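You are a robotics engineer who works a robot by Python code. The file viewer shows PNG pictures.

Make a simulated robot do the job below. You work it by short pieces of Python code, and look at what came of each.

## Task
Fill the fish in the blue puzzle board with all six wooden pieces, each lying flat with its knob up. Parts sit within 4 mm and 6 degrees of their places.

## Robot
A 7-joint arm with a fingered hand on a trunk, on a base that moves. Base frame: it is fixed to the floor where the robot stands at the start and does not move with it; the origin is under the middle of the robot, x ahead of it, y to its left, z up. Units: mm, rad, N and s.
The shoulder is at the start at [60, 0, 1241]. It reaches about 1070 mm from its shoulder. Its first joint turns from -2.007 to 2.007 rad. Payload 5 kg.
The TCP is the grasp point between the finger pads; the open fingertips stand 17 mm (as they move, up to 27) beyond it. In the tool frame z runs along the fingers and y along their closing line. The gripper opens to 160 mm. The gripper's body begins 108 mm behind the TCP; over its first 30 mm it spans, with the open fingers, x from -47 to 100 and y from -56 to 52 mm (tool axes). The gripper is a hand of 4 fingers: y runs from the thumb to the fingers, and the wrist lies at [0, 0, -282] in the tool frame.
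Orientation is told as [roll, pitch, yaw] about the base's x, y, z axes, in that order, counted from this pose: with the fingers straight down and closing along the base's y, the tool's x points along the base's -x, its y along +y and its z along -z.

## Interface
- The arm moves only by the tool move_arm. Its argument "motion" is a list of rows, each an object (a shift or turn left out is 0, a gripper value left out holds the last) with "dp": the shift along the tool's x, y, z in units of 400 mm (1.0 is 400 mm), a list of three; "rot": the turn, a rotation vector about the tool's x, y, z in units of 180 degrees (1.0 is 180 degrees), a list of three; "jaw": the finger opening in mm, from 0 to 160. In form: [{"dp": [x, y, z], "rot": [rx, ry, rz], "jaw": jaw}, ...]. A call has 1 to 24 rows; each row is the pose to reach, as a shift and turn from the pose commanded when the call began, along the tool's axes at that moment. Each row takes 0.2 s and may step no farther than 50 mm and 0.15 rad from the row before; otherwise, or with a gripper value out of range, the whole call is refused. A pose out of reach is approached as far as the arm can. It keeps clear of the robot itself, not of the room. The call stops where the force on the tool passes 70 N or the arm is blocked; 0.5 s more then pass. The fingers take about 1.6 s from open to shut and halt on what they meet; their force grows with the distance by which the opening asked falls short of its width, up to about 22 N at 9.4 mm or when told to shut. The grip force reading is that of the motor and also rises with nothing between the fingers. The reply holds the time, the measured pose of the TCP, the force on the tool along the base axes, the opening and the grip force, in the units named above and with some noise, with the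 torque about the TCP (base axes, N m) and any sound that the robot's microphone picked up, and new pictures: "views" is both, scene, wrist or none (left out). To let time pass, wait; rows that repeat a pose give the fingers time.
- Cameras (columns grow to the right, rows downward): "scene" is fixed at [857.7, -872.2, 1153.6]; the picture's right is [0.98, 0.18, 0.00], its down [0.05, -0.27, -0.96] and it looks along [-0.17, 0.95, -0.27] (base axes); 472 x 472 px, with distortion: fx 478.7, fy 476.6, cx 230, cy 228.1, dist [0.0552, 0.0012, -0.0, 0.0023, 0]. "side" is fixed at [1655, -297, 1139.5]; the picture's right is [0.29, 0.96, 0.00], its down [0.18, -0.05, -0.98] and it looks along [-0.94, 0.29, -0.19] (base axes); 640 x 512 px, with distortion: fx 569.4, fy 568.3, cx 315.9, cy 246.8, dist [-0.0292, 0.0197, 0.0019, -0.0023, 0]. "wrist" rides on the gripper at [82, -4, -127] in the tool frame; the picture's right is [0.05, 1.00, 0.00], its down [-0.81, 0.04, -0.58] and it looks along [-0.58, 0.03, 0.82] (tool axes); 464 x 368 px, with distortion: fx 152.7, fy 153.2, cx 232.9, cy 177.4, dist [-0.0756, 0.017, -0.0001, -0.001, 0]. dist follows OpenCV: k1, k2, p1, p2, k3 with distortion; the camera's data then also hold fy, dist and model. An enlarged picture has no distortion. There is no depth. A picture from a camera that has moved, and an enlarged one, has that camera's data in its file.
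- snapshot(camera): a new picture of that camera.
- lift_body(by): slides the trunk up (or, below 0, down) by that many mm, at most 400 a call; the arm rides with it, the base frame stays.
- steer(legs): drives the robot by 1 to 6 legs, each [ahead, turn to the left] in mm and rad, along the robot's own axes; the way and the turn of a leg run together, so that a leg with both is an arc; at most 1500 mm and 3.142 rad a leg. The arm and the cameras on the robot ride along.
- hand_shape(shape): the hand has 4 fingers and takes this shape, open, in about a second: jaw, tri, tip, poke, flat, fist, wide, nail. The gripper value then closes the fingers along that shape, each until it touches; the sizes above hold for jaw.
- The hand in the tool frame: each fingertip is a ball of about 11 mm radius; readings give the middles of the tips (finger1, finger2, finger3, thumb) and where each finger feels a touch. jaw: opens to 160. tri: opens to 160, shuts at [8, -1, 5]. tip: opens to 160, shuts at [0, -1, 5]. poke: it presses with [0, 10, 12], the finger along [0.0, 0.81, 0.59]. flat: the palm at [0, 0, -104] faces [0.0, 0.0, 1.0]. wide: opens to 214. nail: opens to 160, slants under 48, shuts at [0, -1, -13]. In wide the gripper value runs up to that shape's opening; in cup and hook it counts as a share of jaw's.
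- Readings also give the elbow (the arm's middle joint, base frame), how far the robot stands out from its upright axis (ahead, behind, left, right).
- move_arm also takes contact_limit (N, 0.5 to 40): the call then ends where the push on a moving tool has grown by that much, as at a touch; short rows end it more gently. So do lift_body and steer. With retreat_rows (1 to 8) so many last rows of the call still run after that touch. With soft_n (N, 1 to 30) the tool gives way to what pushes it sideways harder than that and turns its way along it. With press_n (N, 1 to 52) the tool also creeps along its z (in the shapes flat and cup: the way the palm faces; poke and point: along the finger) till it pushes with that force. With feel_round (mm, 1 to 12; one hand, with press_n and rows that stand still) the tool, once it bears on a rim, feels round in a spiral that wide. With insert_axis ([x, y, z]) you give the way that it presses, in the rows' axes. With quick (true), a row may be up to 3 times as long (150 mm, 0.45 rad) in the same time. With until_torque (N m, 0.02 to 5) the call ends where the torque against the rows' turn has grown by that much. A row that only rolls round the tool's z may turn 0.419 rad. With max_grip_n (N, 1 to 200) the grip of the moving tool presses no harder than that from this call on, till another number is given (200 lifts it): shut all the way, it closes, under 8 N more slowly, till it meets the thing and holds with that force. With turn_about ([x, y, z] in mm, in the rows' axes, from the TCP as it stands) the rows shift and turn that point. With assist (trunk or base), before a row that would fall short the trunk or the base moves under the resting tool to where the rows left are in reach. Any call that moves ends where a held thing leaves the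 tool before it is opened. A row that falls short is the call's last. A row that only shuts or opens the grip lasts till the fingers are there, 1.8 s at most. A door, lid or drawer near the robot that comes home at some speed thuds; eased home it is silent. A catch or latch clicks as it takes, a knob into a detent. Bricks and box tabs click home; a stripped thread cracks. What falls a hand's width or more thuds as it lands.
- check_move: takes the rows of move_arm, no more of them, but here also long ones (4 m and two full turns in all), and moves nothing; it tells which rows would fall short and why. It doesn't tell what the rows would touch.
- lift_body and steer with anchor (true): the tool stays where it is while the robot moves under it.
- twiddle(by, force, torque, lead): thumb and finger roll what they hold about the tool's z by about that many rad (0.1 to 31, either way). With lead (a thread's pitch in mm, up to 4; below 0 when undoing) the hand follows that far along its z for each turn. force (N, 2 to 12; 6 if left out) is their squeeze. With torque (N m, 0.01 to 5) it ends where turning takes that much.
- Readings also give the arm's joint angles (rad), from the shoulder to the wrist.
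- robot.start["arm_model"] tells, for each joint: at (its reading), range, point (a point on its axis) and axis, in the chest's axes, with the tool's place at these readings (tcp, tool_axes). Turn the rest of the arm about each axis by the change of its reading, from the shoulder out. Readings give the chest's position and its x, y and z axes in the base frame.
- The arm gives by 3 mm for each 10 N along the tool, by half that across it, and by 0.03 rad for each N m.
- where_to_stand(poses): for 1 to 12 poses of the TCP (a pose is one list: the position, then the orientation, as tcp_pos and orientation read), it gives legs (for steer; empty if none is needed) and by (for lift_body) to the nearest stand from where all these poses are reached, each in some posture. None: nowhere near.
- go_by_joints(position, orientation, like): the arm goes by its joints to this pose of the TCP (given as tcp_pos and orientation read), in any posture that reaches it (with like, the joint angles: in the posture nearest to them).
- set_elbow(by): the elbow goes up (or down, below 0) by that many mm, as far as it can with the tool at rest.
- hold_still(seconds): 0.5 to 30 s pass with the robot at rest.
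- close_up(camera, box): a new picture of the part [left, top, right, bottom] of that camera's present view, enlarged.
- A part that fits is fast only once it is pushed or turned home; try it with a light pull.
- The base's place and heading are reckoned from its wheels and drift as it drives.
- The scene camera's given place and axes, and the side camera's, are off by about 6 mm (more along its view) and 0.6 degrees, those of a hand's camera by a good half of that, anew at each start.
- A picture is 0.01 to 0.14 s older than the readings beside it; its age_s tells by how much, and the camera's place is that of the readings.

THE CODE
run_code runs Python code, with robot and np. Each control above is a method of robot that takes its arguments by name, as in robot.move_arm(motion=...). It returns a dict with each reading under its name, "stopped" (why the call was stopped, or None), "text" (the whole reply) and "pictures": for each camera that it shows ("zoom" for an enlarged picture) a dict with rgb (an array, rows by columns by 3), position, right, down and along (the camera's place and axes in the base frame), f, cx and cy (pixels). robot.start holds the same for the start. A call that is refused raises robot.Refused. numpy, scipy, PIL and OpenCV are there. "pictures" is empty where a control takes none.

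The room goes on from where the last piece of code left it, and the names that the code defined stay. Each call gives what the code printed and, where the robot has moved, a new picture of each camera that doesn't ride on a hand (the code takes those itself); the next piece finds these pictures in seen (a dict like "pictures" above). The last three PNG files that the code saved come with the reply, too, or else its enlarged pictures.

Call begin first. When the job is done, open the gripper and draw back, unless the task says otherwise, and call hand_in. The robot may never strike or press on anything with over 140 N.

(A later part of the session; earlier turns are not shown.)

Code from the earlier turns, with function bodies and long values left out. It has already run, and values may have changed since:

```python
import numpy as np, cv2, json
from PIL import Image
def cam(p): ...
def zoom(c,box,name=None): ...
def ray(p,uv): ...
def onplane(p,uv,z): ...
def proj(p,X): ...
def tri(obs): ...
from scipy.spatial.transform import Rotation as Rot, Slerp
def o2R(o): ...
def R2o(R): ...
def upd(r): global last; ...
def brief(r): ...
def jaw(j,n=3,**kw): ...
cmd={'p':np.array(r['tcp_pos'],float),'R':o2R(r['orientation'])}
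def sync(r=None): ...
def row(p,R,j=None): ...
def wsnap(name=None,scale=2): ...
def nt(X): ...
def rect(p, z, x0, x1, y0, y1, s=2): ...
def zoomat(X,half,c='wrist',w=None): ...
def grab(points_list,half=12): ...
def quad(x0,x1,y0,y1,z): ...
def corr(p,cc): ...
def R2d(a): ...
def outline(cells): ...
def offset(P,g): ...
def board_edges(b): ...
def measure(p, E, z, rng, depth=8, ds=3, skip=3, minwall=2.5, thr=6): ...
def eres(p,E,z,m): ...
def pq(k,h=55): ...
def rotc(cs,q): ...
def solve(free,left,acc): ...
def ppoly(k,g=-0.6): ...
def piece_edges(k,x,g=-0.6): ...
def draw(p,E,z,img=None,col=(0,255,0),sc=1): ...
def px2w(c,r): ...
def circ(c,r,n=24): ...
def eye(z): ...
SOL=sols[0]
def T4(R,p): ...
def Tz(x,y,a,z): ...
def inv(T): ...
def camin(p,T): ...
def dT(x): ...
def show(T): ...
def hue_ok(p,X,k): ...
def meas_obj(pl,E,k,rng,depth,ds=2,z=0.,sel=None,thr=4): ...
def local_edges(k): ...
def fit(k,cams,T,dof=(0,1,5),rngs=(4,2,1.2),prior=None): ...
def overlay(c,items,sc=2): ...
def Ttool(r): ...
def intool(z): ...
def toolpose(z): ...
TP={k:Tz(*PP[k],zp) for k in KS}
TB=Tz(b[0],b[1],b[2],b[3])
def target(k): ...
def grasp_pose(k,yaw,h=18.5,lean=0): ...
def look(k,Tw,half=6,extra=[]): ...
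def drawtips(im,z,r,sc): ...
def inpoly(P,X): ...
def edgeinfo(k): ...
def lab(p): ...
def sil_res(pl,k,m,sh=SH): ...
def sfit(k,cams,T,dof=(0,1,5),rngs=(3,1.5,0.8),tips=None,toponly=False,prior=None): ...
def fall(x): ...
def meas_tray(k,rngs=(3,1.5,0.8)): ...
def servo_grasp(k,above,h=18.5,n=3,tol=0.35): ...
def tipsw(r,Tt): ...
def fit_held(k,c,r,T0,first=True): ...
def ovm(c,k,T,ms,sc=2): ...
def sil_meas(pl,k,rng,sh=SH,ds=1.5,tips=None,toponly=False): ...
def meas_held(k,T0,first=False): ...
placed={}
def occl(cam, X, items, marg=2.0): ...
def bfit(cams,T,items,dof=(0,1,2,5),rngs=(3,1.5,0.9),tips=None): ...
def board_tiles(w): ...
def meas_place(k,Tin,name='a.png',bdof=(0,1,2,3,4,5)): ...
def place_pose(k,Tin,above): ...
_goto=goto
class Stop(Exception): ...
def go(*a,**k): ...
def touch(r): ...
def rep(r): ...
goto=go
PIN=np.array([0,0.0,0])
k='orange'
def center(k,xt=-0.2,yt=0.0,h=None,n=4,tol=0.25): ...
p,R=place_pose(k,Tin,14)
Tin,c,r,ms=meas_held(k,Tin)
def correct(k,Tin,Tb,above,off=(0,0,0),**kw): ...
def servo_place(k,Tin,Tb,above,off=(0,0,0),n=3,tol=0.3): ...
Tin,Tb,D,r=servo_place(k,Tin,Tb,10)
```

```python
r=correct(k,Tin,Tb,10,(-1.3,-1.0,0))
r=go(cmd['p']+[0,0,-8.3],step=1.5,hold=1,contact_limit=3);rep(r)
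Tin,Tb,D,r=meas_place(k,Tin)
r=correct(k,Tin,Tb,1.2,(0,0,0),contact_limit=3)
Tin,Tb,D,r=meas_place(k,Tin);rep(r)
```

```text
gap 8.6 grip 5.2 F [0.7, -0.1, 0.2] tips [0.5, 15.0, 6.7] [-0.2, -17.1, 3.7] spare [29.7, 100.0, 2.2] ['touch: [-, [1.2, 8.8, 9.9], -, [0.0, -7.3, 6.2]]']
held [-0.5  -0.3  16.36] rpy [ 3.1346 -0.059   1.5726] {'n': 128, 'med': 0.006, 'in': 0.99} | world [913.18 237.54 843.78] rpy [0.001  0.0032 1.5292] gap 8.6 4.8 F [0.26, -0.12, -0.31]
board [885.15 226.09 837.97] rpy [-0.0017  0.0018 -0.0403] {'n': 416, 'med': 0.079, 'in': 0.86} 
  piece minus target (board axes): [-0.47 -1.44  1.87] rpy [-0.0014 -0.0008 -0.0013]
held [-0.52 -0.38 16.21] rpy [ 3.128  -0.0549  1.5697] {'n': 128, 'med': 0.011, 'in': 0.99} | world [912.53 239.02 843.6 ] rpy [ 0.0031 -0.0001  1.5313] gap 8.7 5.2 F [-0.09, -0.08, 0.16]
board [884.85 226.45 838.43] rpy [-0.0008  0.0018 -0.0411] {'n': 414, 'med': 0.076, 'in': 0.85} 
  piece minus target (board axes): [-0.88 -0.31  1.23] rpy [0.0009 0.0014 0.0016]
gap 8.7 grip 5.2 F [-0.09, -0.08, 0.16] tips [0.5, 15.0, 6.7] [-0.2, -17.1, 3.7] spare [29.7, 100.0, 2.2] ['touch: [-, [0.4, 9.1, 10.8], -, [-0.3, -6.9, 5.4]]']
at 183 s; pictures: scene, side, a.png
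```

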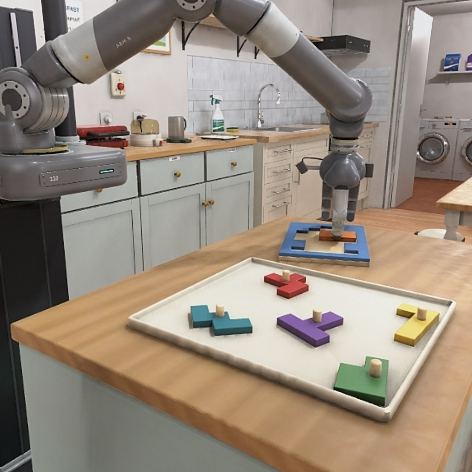

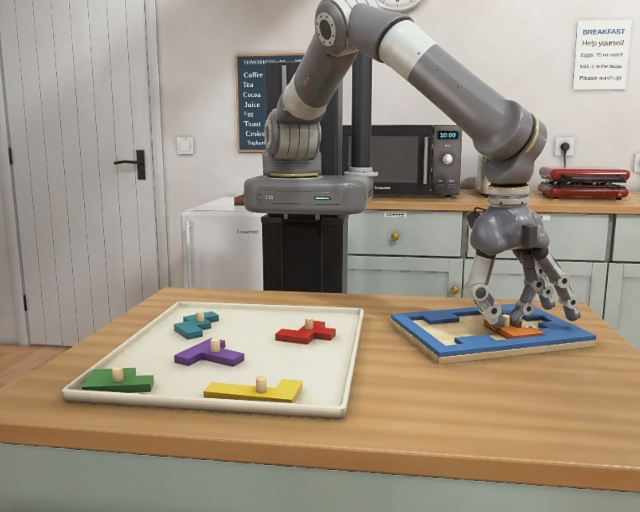

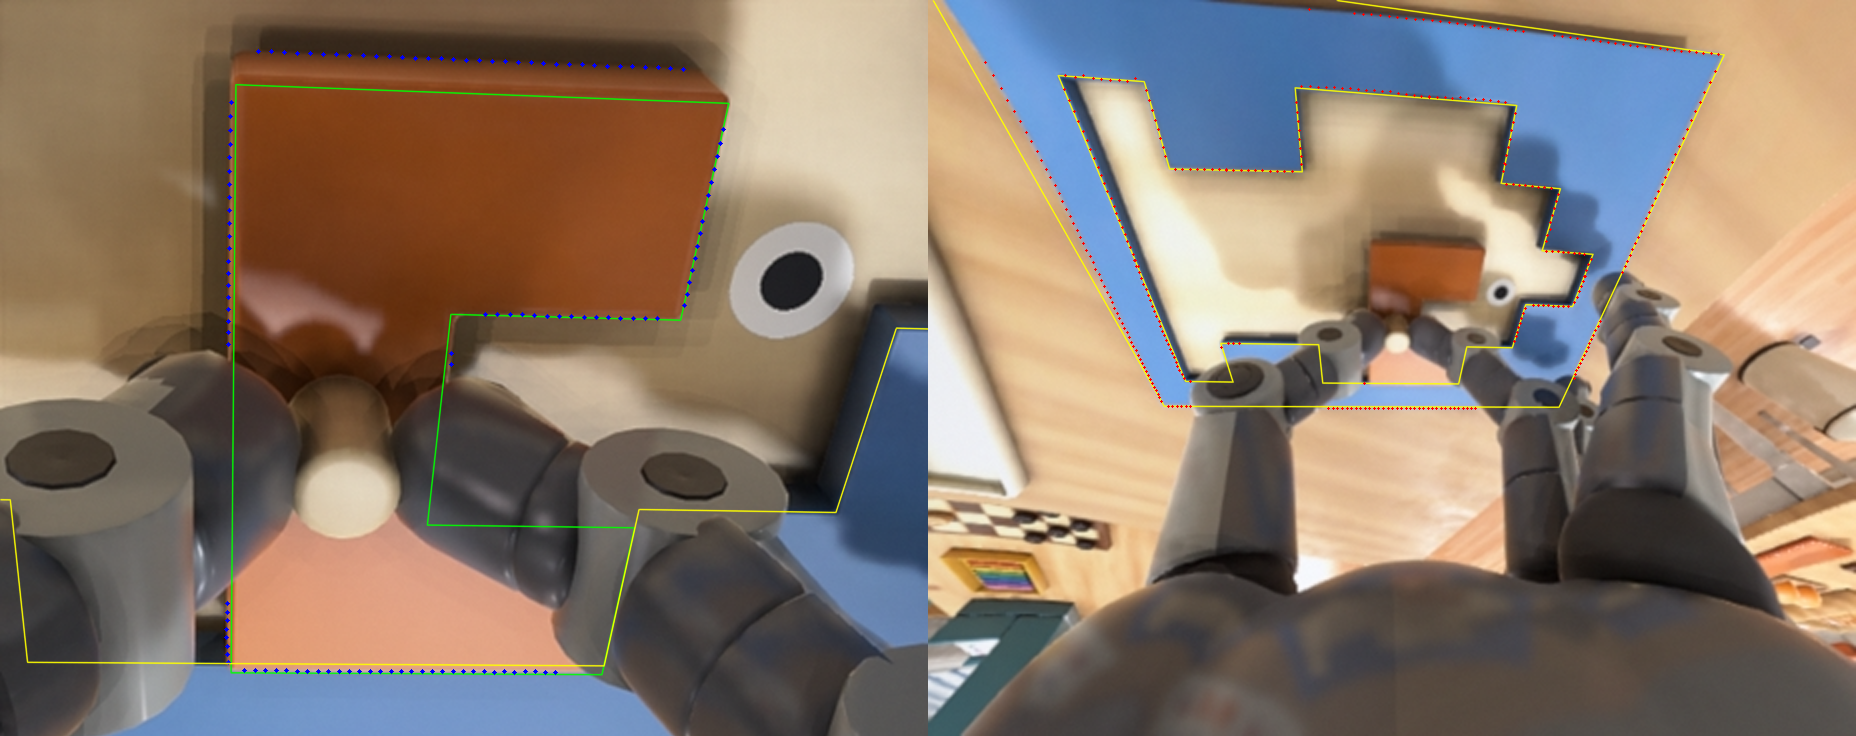

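```python
def target(k):
    q,o=SOL[k]; return Tz((o[0]-2)*28,(o[1]-3.5)*28,q*np.pi/2,5.0)
for it in range(3):
    r=correct(k,Tin,Tb,0.7,(0.2,0.1,0),contact_limit=3)
    Tin,Tb,D,r=meas_place(k,Tin);rep(r)
    if np.abs(D[:2,3]-[0.2,0.1]).max()<0.35: break
```

```text
held [-0.52 -0.39 16.31] rpy [ 3.1288 -0.0546  1.5697] {'n': 128, 'med': 0.005, 'in': 1.0} | world [914.59 240.41 842.88] rpy [0.004  0.0007 1.5333] gap 8.7 5.3 F [0.24, -0.37, -0.25]
board [885.83 227.21 837.61] rpy [-0.0014  0.0018 -0.0391] {'n': 421, 'med': 0.083, 'in': 0.86} 
  piece minus target (board axes): [0.21 0.31 0.34] rpy [0.0007 0.0023 0.0015]
gap 8.7 grip 5.3 F [0.24, -0.37, -0.25] tips [0.5, 15.0, 6.7] [-0.2, -17.1, 3.7] spare [29.7, 100.0, 2.2] ['touch: [-, [-0.1, 9.2, 10.3], -, [-0.4, -7.6, 5.8]]']
at 184 s; pictures: scene, side, a.png
```

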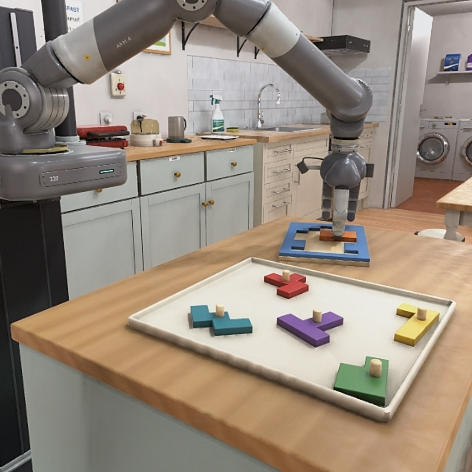

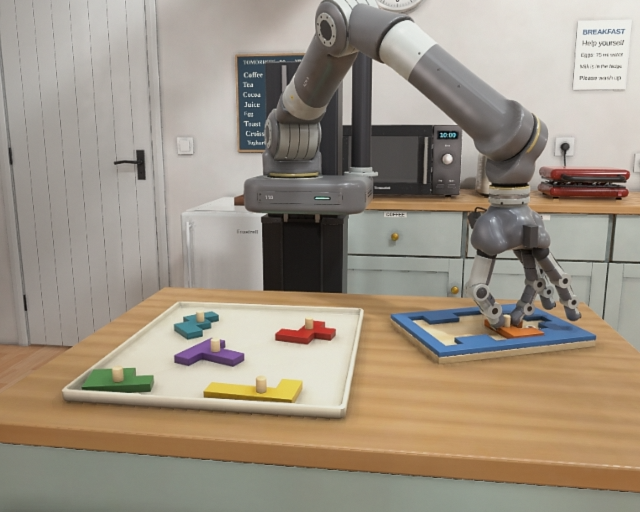

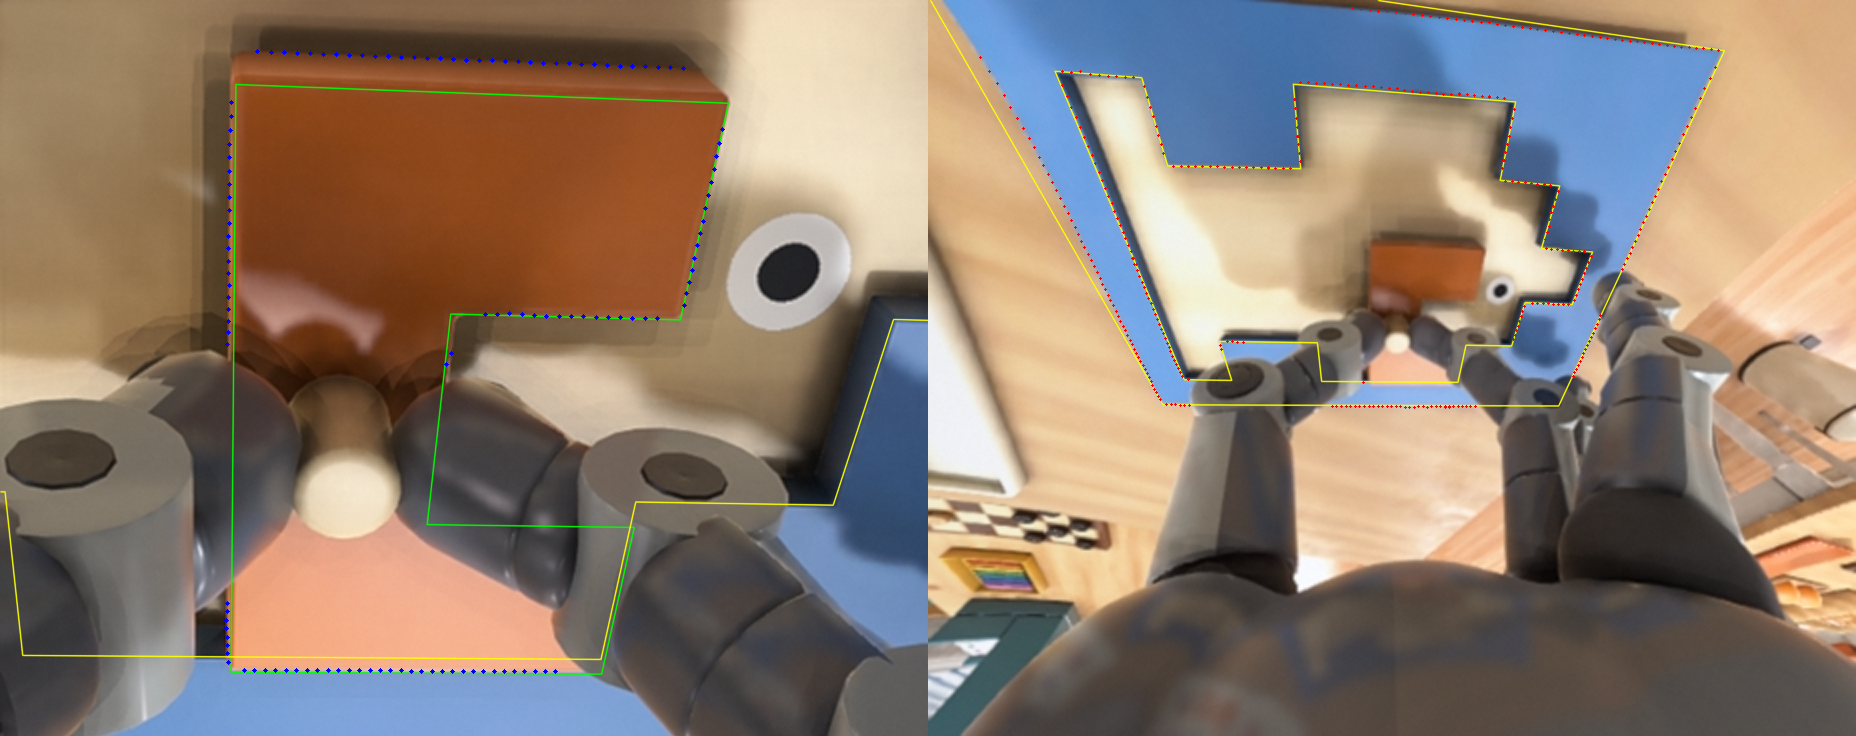

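```python
def survey(ks,name='a.png',toponly=True):
    r=upd(robot.hold_still(seconds=0.5));w=wsnap();Tt=toolpose(w);cams=[intool(z) for z in board_tiles(w)]
    tips=tipsw(r,np.eye(4))
    Tb,info,bms=bfit(cams,inv(Tt)@TB,[],dof=(0,1,2,3,4,5),tips=tips)
    print('board',show(Tt@Tb),info)
    ims=[]
    for k in ks:
        T0=Tb@placed[k]
        X=(Tt@T0@np.c_[ppoly(k),np.zeros(len(ppoly(k))),np.ones(len(ppoly(k)))].T).T[:,:3]
        c=intool(zoomat(X,6,w=w));lab(c)
        T,info,ms=sfit(k,[c],T0,dof=(0,1,5),rngs=(2,1.2,0.7),tips=tips,toponly=toponly)
        rel=inv(Tb)@T;placed[k]=rel
        print(' ',k,'off',np.round(rel[:2,3]-target(k)[:2,3],2),'yaw',np.round(Rot.from_matrix(rel[:3,:3]@target(k)[:3,:3].T).as_rotvec()[2],4),info)
        ims.append(ovm(c,k,T,ms))
    if name:
        while len(ims)>3 and len(ims)%3: ims.append(ims[0]*0)
        Image.fromarray(np.hstack(ims) if len(ims)<=3 else np.vstack([np.hstack(ims[i:i+3]) for i in range(0,len(ims),3)])).save(name)
def release(k,up=45):
    r=jaw(13,2);r=jaw(19,2);r=jaw(24,2);rep(r)
    placed[k]=target(k)
    r=go(cmd['p']+[0,0,up],step=5,contact_limit=5)
release(k)
r=go([930,235,915],[0,0,-0.04],j=120,hold=1)
survey(['orange'],toponly=False)
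```

```text
gap 21.8 grip 0.0 F [-0.13, 0.06, 0.02] tips [0.1, 22.4, 6.9] [-0.5, -23.5, 4.9] spare [30.2, 124.5, -14.4] []
board [884.69 225.73 838.19] rpy [-0.0021  0.0003 -0.0401] {'n': 428, 'med': 0.085, 'in': 0.88}
  orange off [0.43 0.82] yaw -0.0015 {'n': 195, 'med': 0.081, 'in': 1.0}
at 191 s; pictures: scene, side, a.png
```

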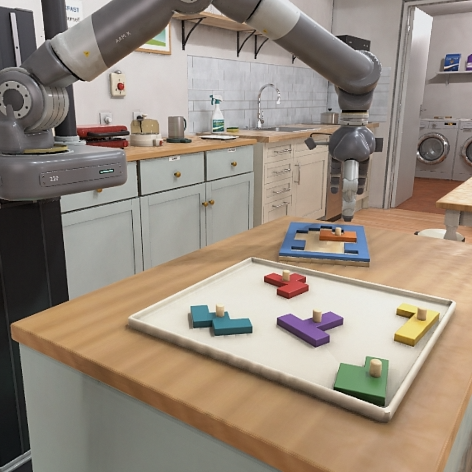

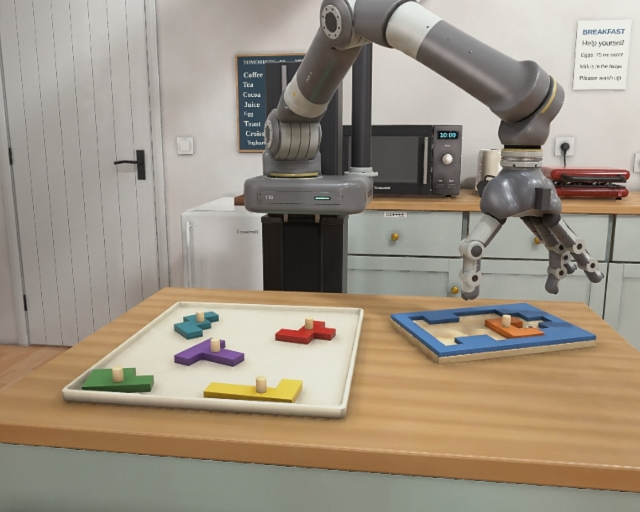

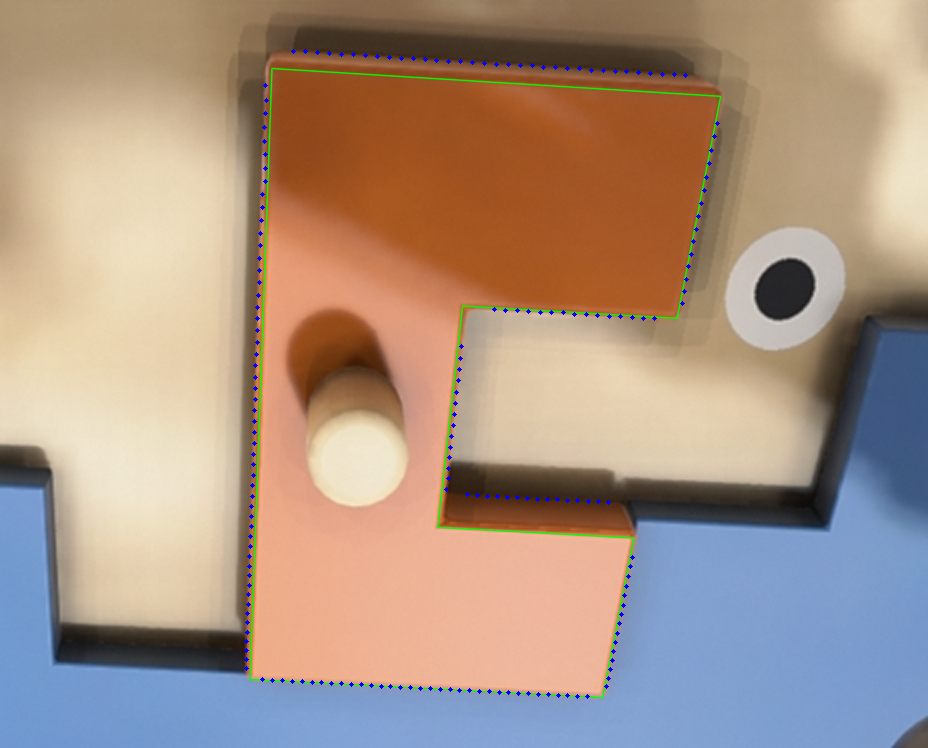

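```python
P_=(TB@np.array([68,100,0,1]))[:3]
r=go(P_+[0,0,60],[0,0,-0.04],j=13);r=go(P_+[0,0,25],j=13,step=8,hold=1)
for i in range(9):
    r=_goto(cmd['p']+[0,0,-1],step=1,hold=2,contact_limit=3)
    print(round(cmd['p'][2]-P_[2],1),round(r['tcp_pos'][2]-P_[2],1),end=' ');rep(r)
    if r['stopped'] or r.get('mean force',r['ft_force'])[2]>1.5: break
w=wsnap();Tt=toolpose(w);cams=[intool(z) for z in board_tiles(w)]
Tb,info,bms=bfit(cams,inv(Tt)@TB,[],dof=(0,1,2,3,4,5),tips=tipsw(r,np.eye(4)));print('tcp in board',show(inv(Tb)),info)
zoom('side',[525,305,595,355],'z1.png')
r=go(cmd['p']+[0,0,60],step=10)
```

```text
24.0 23.2 gap 12.6 grip 0.1 F [-0.03, 0.03, -0.4] tips [-0.4, 16.4, 6.9] [0.2, -20.1, 4.3] spare [30.1, 121.7, -13.4] []
23.0 23.1 gap 12.6 grip 0.2 F [-0.07, -0.03, -0.19] tips [-0.4, 16.4, 6.9] [0.2, -20.1, 4.3] spare [30.1, 121.7, -13.4] []
22.0 21.2 gap 12.6 grip 0.1 F [0.14, 0.03, 0.01] tips [-0.4, 16.4, 6.9] [0.2, -20.1, 4.3] spare [30.1, 121.7, -13.4] []
21.0 20.1 gap 12.6 grip 0.0 F [0.32, 0.2, -0.41] tips [-0.4, 16.4, 6.9] [0.2, -20.1, 4.3] spare [30.1, 121.7, -13.4] []
STOP/short stopped in row 2: the force on the tool changed by as much as was asked; the commanded pose now lies on the row's line, as far along as the tool got 4.1
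24.0 24.0 gap 12.6 grip 0.0 F [0.4, 0.0, 0.1] tips [-0.4, 16.4, 6.9] [-0.5, -19.6, 3.5] spare [30.1, 121.7, -13.4] []
tcp in board [68.81 99.19 23.99] rpy [-3.1358  0.008   3.1403] {'n': 300, 'med': 0.082, 'in': 0.9}
at 199 s; pictures: scene, side, z1.png
```

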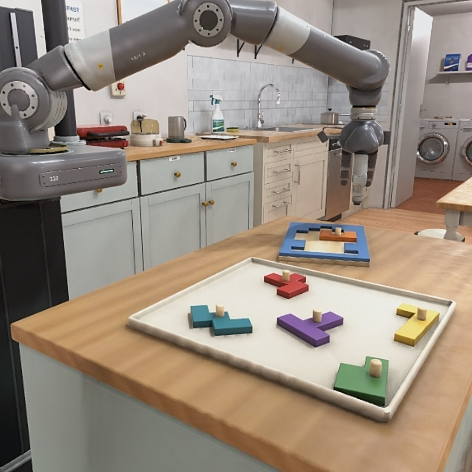

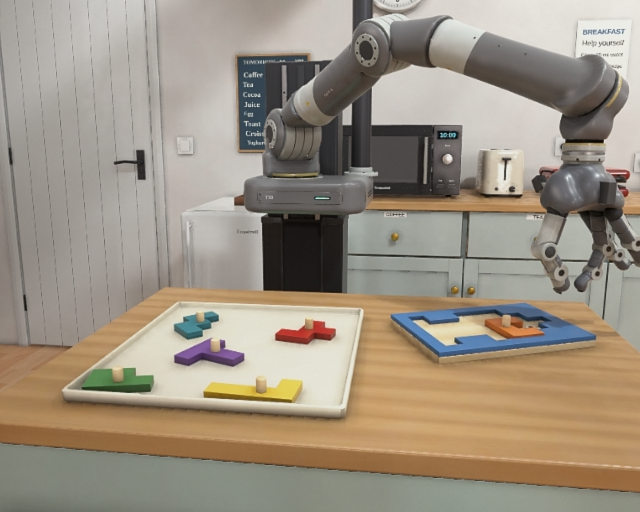

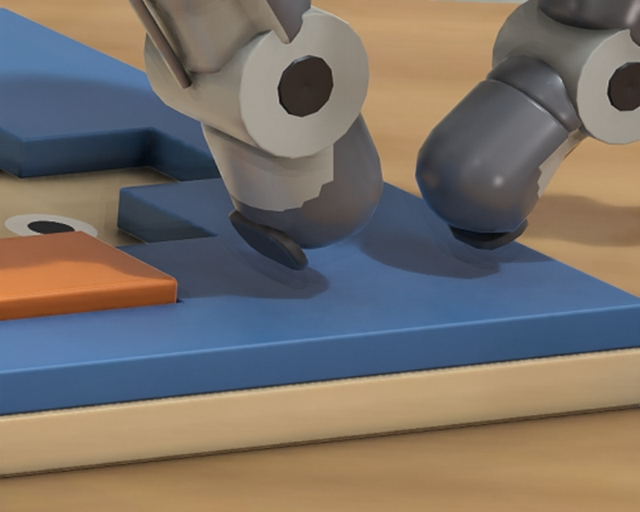

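```python
ROLL=0.065
def grasp_pose(k,yaw,h=17.6,roll=ROLL,lean=0):
    R=o2R([0,0,yaw])@Rot.from_rotvec([-roll,lean,0]).as_matrix()
    c=TP[k][:3,3]+[0,0,h-5]
    return c-R@(PIN+[0,0,5]),R
def center(k,hc,xt=-0.2,yt=0.0,n=4,tol=0.3,rngs=(3,1.5,0.8)):
    # hc: height of the pinch point (tool 0,0,5) over the piece's top
    for it in range(n):
        T,Tt,c,r=meas_tray(k,rngs=rngs)
        want=(T@np.array([0,0,hc,1]))[:3];have=(Tt@np.array([xt,yt,5,1]))[:3]
        e=want-have;et=Tt[:3,:3].T@e
        print('   err tool',np.round(et,2),'F',r['mean force'])
        if (abs(et[0])<tol and abs(et[1])<0.6 and abs(e[2])<0.45) or it==n-1: break
        go(cmd['p']+e,hold=2,step=2,contact_limit=3)
    return inv(Tt)@T,c,r
k='red'
p,R=grasp_pose(k,-0.642)
r=go([p[0],p[1],915],R,j=30);r=go(p+[0,0,24],R,j=26,step=12,hold=2)
Tg,c,r=center(k,12.6+9,n=3,tol=0.6)
Image.fromarray(drawtips(overlay(c,[(k,toolpose(c)@Tg if False else inv(np.eye(4))@(Ttool(r)@Tg),(0,255,0))]),c,r,2)).save('a.png')
zoom('scene',[250,240,330,305],'z1.png')
```

```text
tray [811.64 -56.64 837.89] rpy [ 0.      0.     -0.6469] {'n': 121, 'med': 0.031, 'in': 1.0} | in tool [ 1.33 -2.67 42.05] rpy [ 3.0803  0.003  -3.1377] | tool [812.9 -57.4 880. ] read [813.8, -58.5, 879.0] cmd [812.5 -57.9 878.9]
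   err tool [ 1.59 -1.35 15.49] F [0.22, 0.12, 0.15]
tray [813.13 -56.49 838.51] rpy [ 0.      0.     -0.6449] {'n': 129, 'med': 0.039, 'in': 1.0} | in tool [-0.06 -0.45 26.69] rpy [ 3.0794  0.0012 -3.1378] | tool [812.4 -57.4 865.2] read [812.5, -58.7, 864.9] cmd [810.9 -57.3 863.3]
   err tool [0.16 0.89 0.13] F [0.0, 0.15, -0.13]
tray [812.42 -57.34 837.13] rpy [ 0.      0.     -0.6451] {'n': 123, 'med': 0.037, 'in': 1.0} | in tool [-0.73 -1.19 26.57] rpy [ 3.0819  0.0014 -3.1385] | tool [811.6 -57.2 863.7] read [812.0, -57.0, 863.9] cmd [811.3 -56.5 863.3]
   err tool [-0.5  0.1  0. ] F [-0.18, 0.34, 0.19]
at 209 s; pictures: scene, side, a.png, z1.png
```

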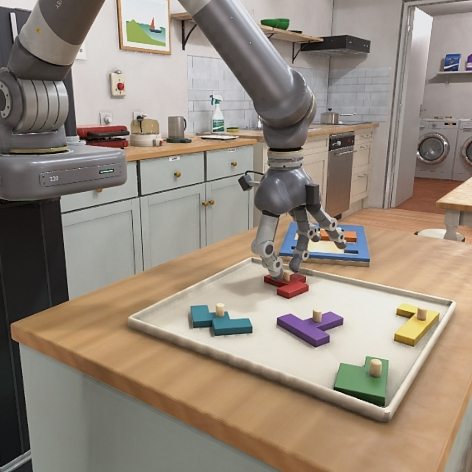

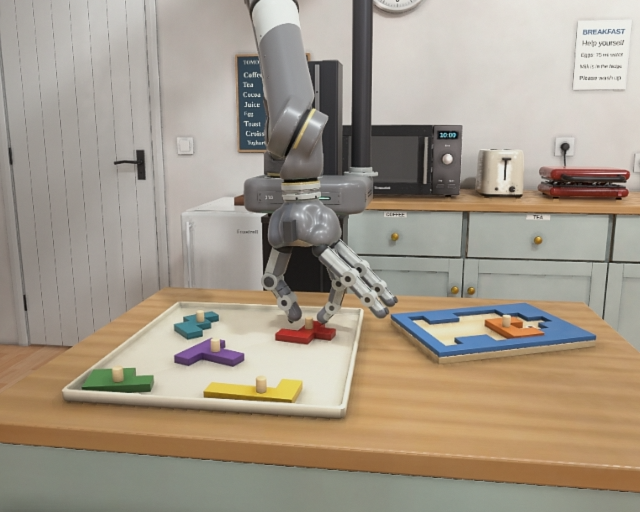

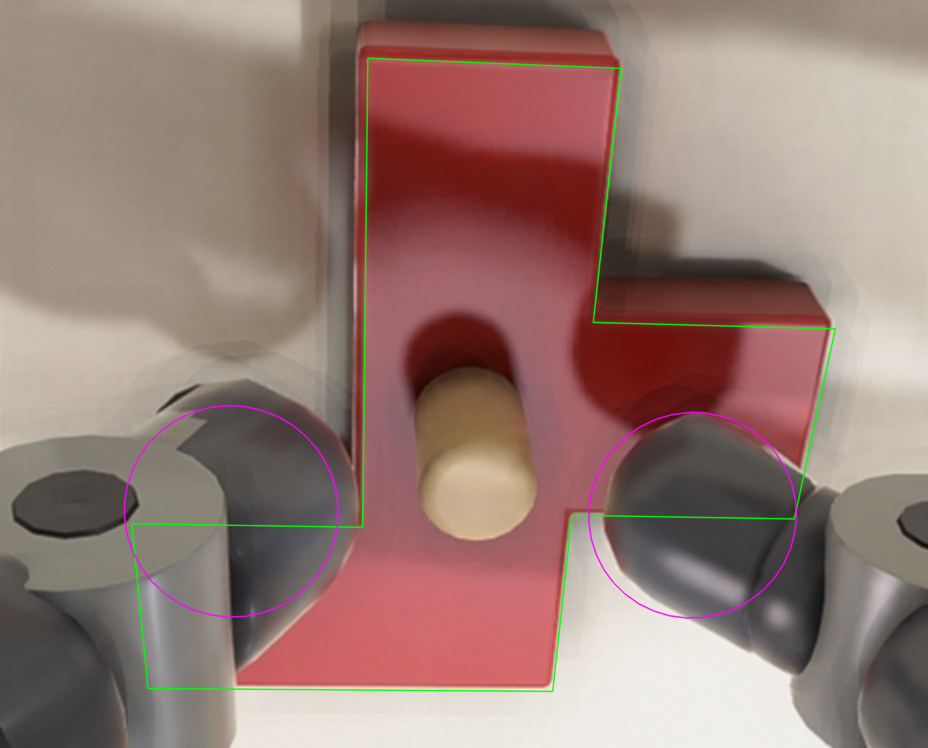

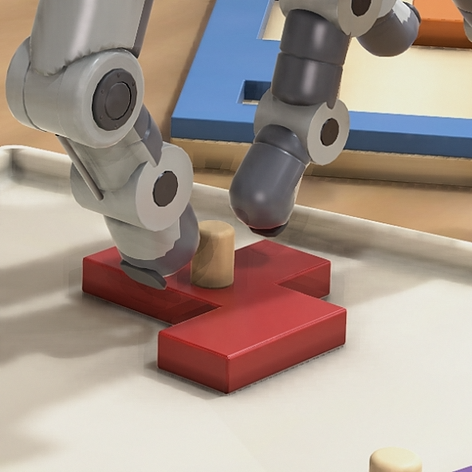

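```python
def descend(k,dz,e=(0,0)):
    r=go(cmd['p']+cmd['R']@np.array([e[0],e[1],0])+[0,0,-dz],j=21,step=1.5,hold=2,contact_limit=3);rep(r)
def close_lift(k,Tg,force=5):
    r=jaw(16,2);rep(r)
    r=jaw(0,5,max_grip_n=force);rep(r)
    Tin,c,r,ms=meas_held(k,Tg,True);rep(r)
    r=go(cmd['p']+[0,0,5],step=1,hold=1,contact_limit=5)
    Tin,c,r,ms=meas_held(k,Tin,True);rep(r)
    Image.fromarray(drawtips(ovm(c,k,Tin,ms),c,r,2)).save('a.png')
    return Tin
descend(k,8.4,(-0.4,0))
Tg,c,r=center(k,13.1,n=4,tol=0.3)
Tin=close_lift(k,Tg)
zoom('scene',[255,245,325,300],'z1.png')
```

```text
gap 21.1 grip 0.1 F [-0.27, 0.15, -0.28] tips [0.2, 21.5, 6.5] [-0.2, -22.9, 4.0] spare [30.0, 124.6, -14.5] []
tray [812.35 -57.35 837.27] rpy [ 0.     0.    -0.646] {'n': 109, 'med': 0.031, 'in': 1.0} | in tool [-0.5  -1.1  17.84] rpy [ 3.0807  0.0026 -3.1381] | tool [812.  -57.1 855.1] read [813.0, -56.7, 854.9] cmd [811.6 -56.7 854.9]
   err tool [-0.27 -0.3  -0.23] F [-0.16, 0.24, -0.09]
gap 15.1 grip 0.0 F [0.14, 0.0, 0.02] tips [0.0, 18.5, 5.5] [0.1, -21.6, 5.1] spare [29.9, 122.9, -13.2] []
gap 9.2 grip 5.1 F [-0.11, -0.22, 0.01] tips [0.3, 14.9, 5.8] [0.5, -17.3, 3.5] spare [30.4, 105.5, 0.1] ['touch: [-, [0.7, 7.2, 6.1], -, [0.6, -5.9, 5.1]]']
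held [-0.59  0.06 18.17] rpy [ 3.08    0.0094 -3.1229] {'n': 108, 'med': 0.039, 'in': 0.97} | world [813.12 -56.44 836.91] rpy [-0.0007 -0.0059 -0.6615] gap 9.2 5.4 F [0.17, 0.32, 0.13]
gap 9.2 grip 5.4 F [0.17, 0.32, 0.13] tips [0.3, 14.9, 5.8] [0.5, -17.3, 3.5] spare [30.5, 99.1, 1.8] ['touch: [-, [-0.4, 8.1, 5.9], -, [0.7, -6.1, 5.5]]']
held [-0.46  0.05 18.37] rpy [ 3.075   0.0031 -3.1196] {'n': 108, 'med': 0.048, 'in': 0.99} | world [812.6  -56.23 840.34] rpy [-0.0049  0.0016 -0.6638] gap 9.2 5.1 F [0.03, 0.57, -0.36]
gap 9.2 grip 5.1 F [0.03, 0.57, -0.36] tips [0.3, 14.9, 5.8] [0.5, -17.3, 3.5] spare [30.5, 99.1, 1.8] ['touch: [-, [-0.2, 6.9, 5.8], -, [-0.1, -5.8, 5.5]]']
at 216 s; pictures: scene, side, a.png, z1.png
```

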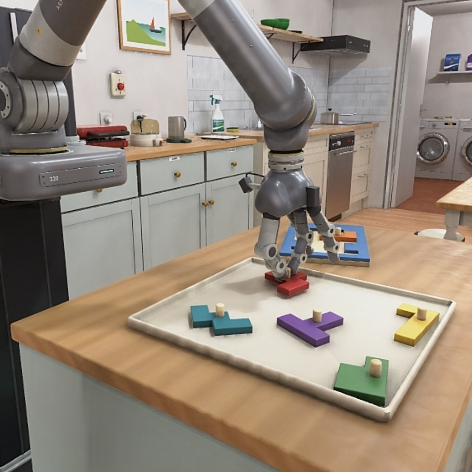

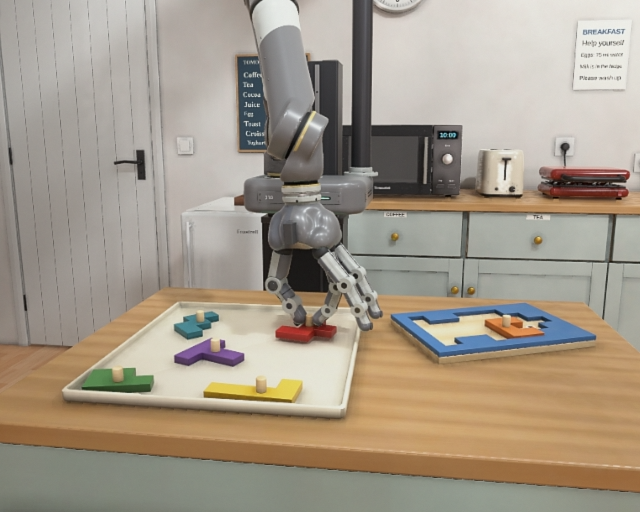

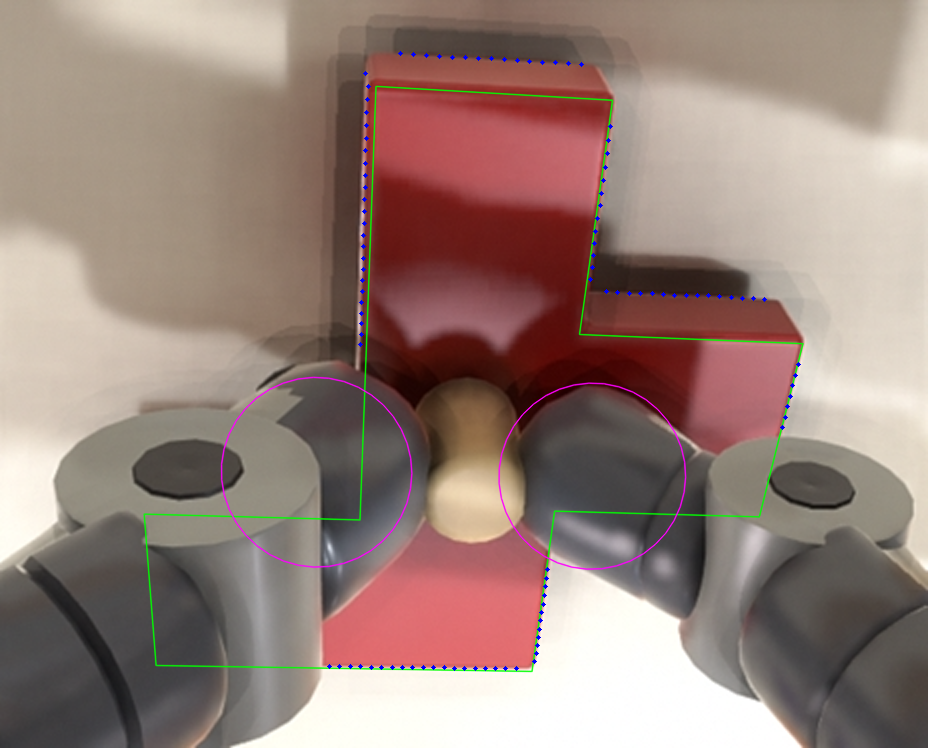

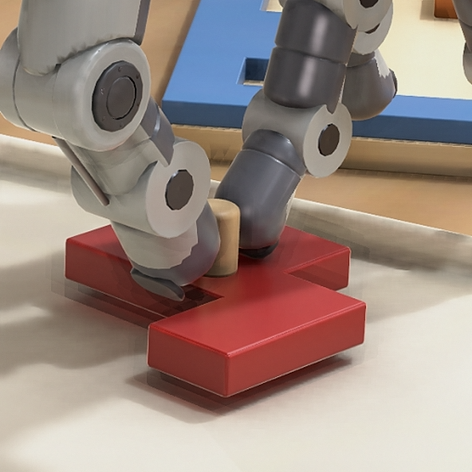

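```python
def piece_to(Tin,x,y,a,z,step=7,rstep=0.04,**kw):
    W=Tz(x,y,a,z)@inv(Tin);return go(W[:3,3],W[:3,:3],step=step,rstep=rstep,**kw)
def carry(k,Tin,way):
    T0=Tin.copy()
    for x,y,a,z in way:
        r=piece_to(Tin,x,y,a,z)
        Tin,c,r,ms=meas_held(k,Tin,True);print('     ',touch(r))
        d=Tin[:3,3]-T0[:3,3]
        if abs(d[0])>1.0 or abs(d[2])>1.2 or r['finger_gap']<7:
            globals()['Tin']=Tin;raise Stop('creep %s'%d)
    return Tin
Tin=carry(k,Tin,[(812,-56,-0.66,861),(818,0,-0.3,861),(825,70,-0.04,861),(828,160,-0.04,861),(832,240,-0.04,861),(838,298,-0.04,861)])
p,R=place_pose(k,Tin,17)
r=go(p,R,step=6,rstep=0.03,hold=2)
Tin,Tb,D,r=meas_place(k,Tin);rep(r)
```

```text
held [-0.5   0.   18.34] rpy [ 3.0794  0.0016 -3.1198] {'n': 108, 'med': 0.042, 'in': 0.99} | world [813.01 -57.44 862.43] rpy [-0.0009  0.001  -0.6635] gap 9.2 4.8 F [0.21, -0.02, -0.53]
      ['touch: [-, [0.1, 7.2, 6.2], -, [0.6, -5.7, 4.6]]']
held [-0.53 -0.   18.48] rpy [ 3.0779  0.0032 -3.12  ] {'n': 108, 'med': 0.038, 'in': 1.0} | world [818.65  -1.29 861.29] rpy [-0.0057  0.0013 -0.3024] gap 9.2 5.0 F [0.26, 0.33, -0.32]
      ['touch: [-, [0.4, 7.6, 5.6], -, [-0.2, -5.9, 5.7]]']
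held [-0.45  0.15 18.17] rpy [ 3.0682 -0.0033 -3.118 ] {'n': 108, 'med': 0.042, 'in': 0.99} | world [825.3   69.06 863.06] rpy [-0.0109  0.0069 -0.0435] gap 9.2 5.1 F [0.1, 0.24, -0.82]
      ['touch: [-, [-0.1, 6.7, 5.6], -, [-0.4, -5.9, 5.0]]']
held [-0.2  -0.11 17.04] rpy [ 3.0676 -0.0261 -3.1196] {'n': 108, 'med': 0.041, 'in': 0.92} | world [828.27 158.37 863.4 ] rpy [-0.0023  0.0235 -0.0406] gap 9.2 5.3 F [-0.22, 0.01, -0.35]
      ['touch: [-, [0.7, 7.2, 5.7], -, [-0.4, -5.9, 5.1]]']
Traceback (most recent call last):
  File "code45", line 13, in <module>
    Tin=carry(k,Tin,[(812,-56,-0.66,861),(818,0,-0.3,861),(825,70,-0.04,861),(828,160,-0.04,861),(832,240,-0.04,861),(838,298,-0.04,861)])
  File "code45", line 11, in carry
    globals()['Tin']=Tin;raise Stop('creep %s'%d)
                         ^^^^^^^^^^^^^^^^^^^^^^^^
Stop: creep [ 0.26061997 -0.15607463 -1.33100491]
at 227 s; pictures: scene, side, 538_zoom.png, 542_zoom.png, 546_zoom.png
```

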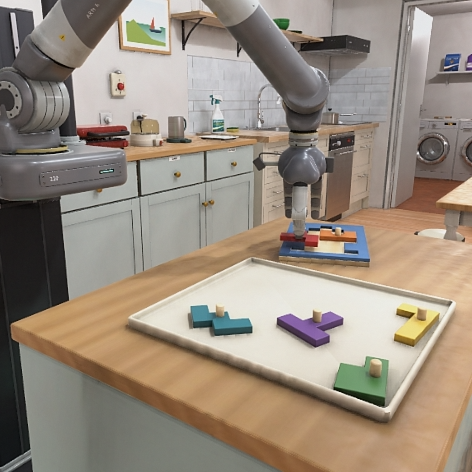

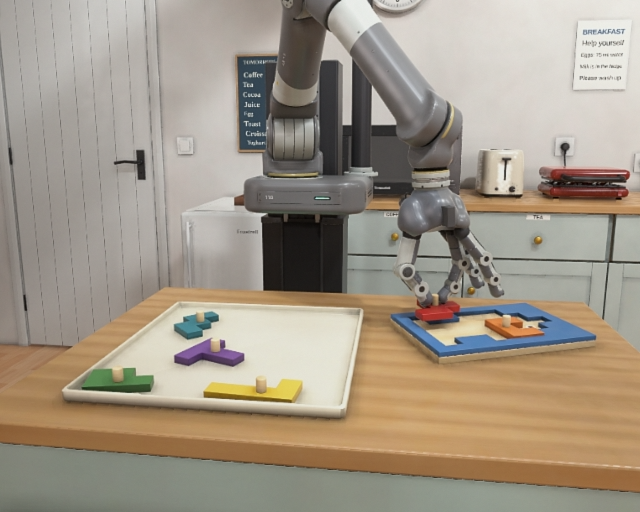

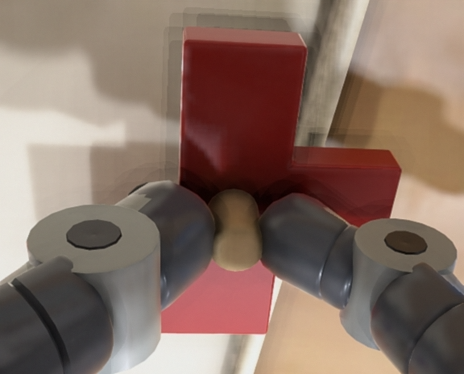

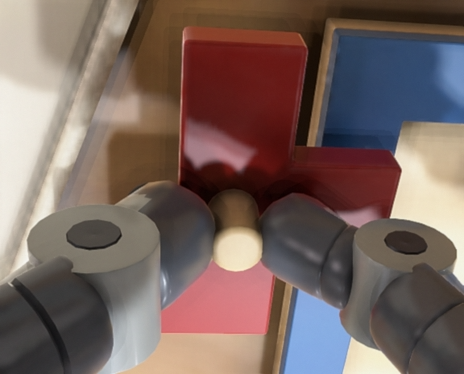

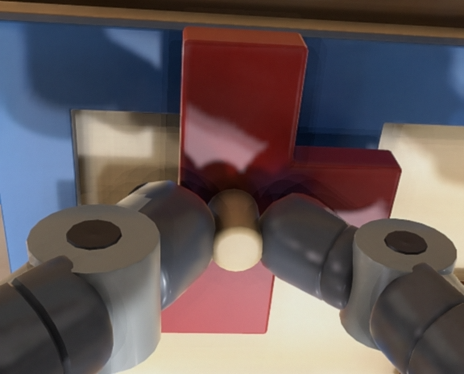

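```python
Tref=T4(Rot.from_euler('xyz',[3.078,0.0025,-3.12]).as_matrix(),[-0.5,0.0,18.38])
T2,c,r,ms=meas_held(k,Tref)
im=ovm(c,k,Tref,ms)
res=sil_res(camin(c,Tref),k,ms[0])
for e in np.unique(ms[0][:,0]): s_=ms[0][:,0]==e;print(e,s_.sum(),ms[0][s_,3][0],np.round(res[s_],2))
Image.fromarray(im).save('a.png')
```

```text
held [-0.19 -0.11 17.04] rpy [ 3.0681 -0.0258 -3.1197] {'n': 108, 'med': 0.041, 'in': 0.92} | world [828.27 158.35 863.4 ] rpy [-0.0019  0.0233 -0.0405] gap 9.2 4.8 F [0.33, 0.18, -0.54]
0.0 24 1.0 [ 0.39  0.39  0.44  0.44  0.44  0.44  0.39  0.39  0.39  0.39  0.39  0.44  0.38  0.38  0.03 -0.07 -0.07 -0.07 -0.02 -0.07 -0.07 -0.07 -0.12 -0.13]
3.0 19 0.0 [-0.06 -0.07 -0.08 -0.05 -0.07 -0.12 -0.13 -0.1  -0.11 -0.13 -0.14 -0.15 -0.16 -0.17 -0.18 -0.16 -0.13 -0.18 -0.19]
4.0 12 0.0 [-0.11 -0.11 -0.1  -0.09 -0.09 -0.08 -0.08 -0.07 -0.06 -0.11 -0.1  -0.09]
6.0 7 0.0 [-0.02 -0.01 -0.05 -0.03 -0.02 -0.01  0.01]
7.0 15 1.0 [-0.03  0.   -0.01 -0.01  0.02  0.02  0.01  0.05  0.04  0.03  0.02  0.01  0.01 -0.    0.04]
8.0 13 0.0 [0.24 0.2  0.25 0.21 0.22 0.22 0.23 0.24 0.19 0.15 0.16 0.16 0.17]
9.0 15 1.0 [ 0.01 -0.   -0.01 -0.01  0.03  0.03  0.02 -0.03  0.01 -0.04 -0.   -0.06 -0.01 -0.02 -0.02]
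at 227 s; pictures: scene, side, a.png
```

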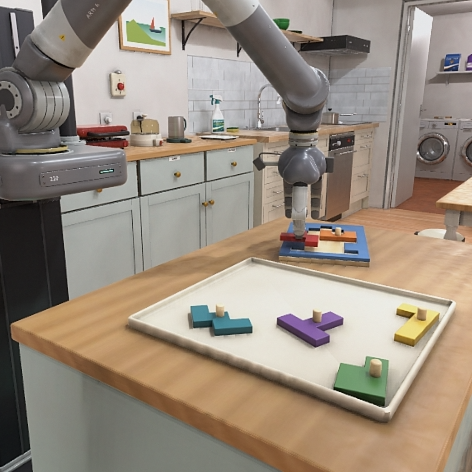

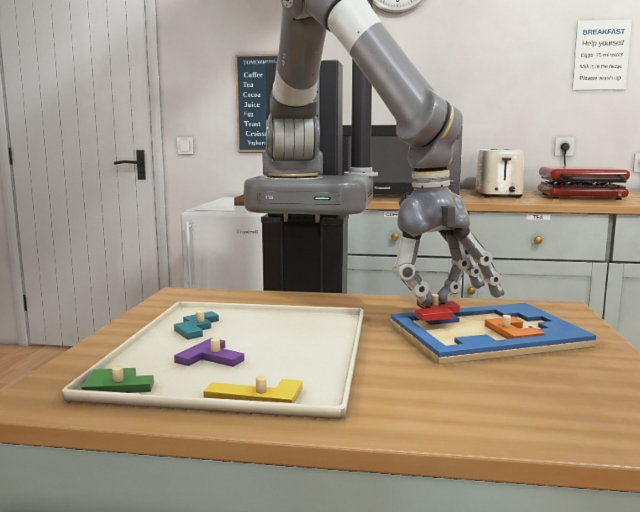

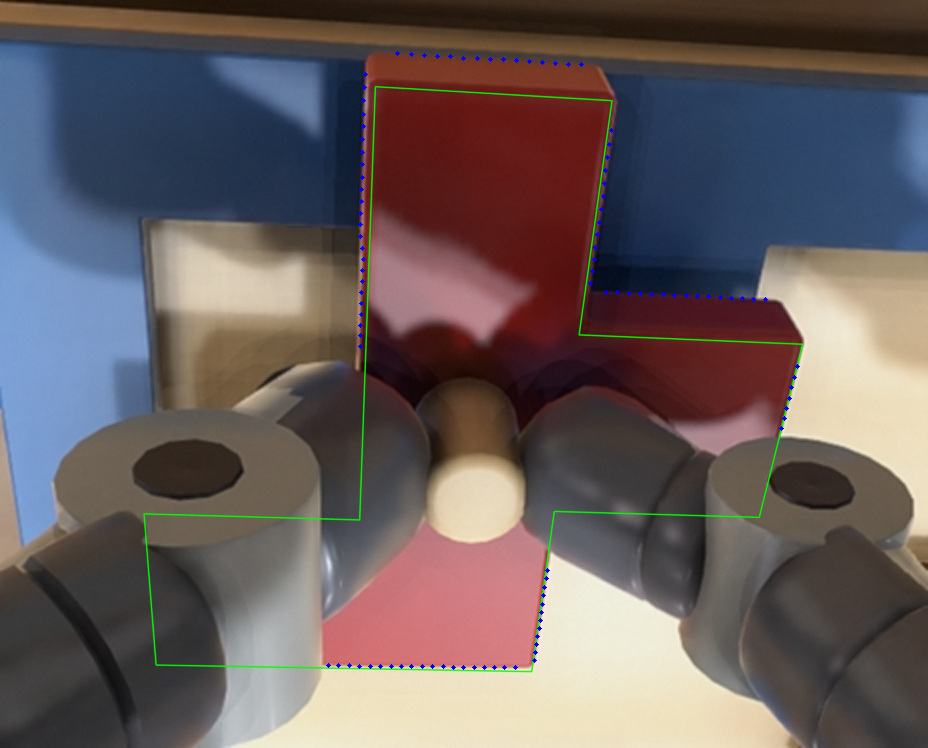

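```python
FULL=[True]
_fit_held=fit_held
def fit_held(k,c,r,T0,first=True):
    if FULL[0]: return _fit_held(k,c,r,T0,first)
    return sfit(k,[c],T0,dof=(0,1,5),rngs=(2.5,1.2,0.8),tips=tipsw(r,np.eye(4)))
FULL[0]=False
Tin=Tref
Tin=carry(k,Tin,[(832,240,-0.04,861),(838,298,-0.04,861)])
p,R=place_pose(k,Tin,17)
r=go(p,R,step=6,rstep=0.03,hold=2)
Tin,Tb,D,r=meas_place(k,Tin);rep(r)
```

```text
held [-0.44 -0.23 18.37] rpy [ 3.078   0.0029 -3.1142] {'n': 105, 'med': 0.17, 'in': 0.7} | world [831.93 238.78 860.74] rpy [-0.0031  0.0043 -0.0506] gap 8.1 4.8 F [-0.07, 0.15, -0.25]
      ['touch: [-, [-0.8, 6.6, 6.1], -, [-0.2, -6.8, 5.1]]']
held [-0.35 -0.19 18.37] rpy [ 3.078   0.003  -3.1123] {'n': 105, 'med': 0.144, 'in': 0.7} | world [838.96 296.96 861.26] rpy [ 0.0006  0.001  -0.0449] gap 8.1 5.3 F [-0.11, -0.15, -0.51]
      ['touch: [-, [-1.0, 5.7, 5.9], -, [-0.3, -6.5, 4.3]]']
held [-0.38  0.19 18.39] rpy [ 3.078  0.003 -3.112] {'n': 105, 'med': 0.121, 'in': 0.87} | world [887.8  296.36 860.13] rpy [ 0.0017  0.0016 -0.0446] gap 8.2 4.7 F [0.2, -0.31, -0.23]
board [884.35 226.47 837.79] rpy [-0.0007  0.0029 -0.0396] {'n': 433, 'med': 0.089, 'in': 0.93} 
  piece minus target (board axes): [ 0.62 -0.04 17.39] rpy [ 0.0024 -0.0013 -0.0049]
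gap 8.2 grip 4.7 F [0.2, -0.31, -0.23] tips [0.0, 14.1, 6.0] [-0.1, -17.5, 4.3] spare [30.5, 99.1, 1.8] ['touch: [-, [-1.3, 7.0, 6.4], -, [0.7, -6.4, 5.2]]']
at 236 s; pictures: scene, side, a.png
```

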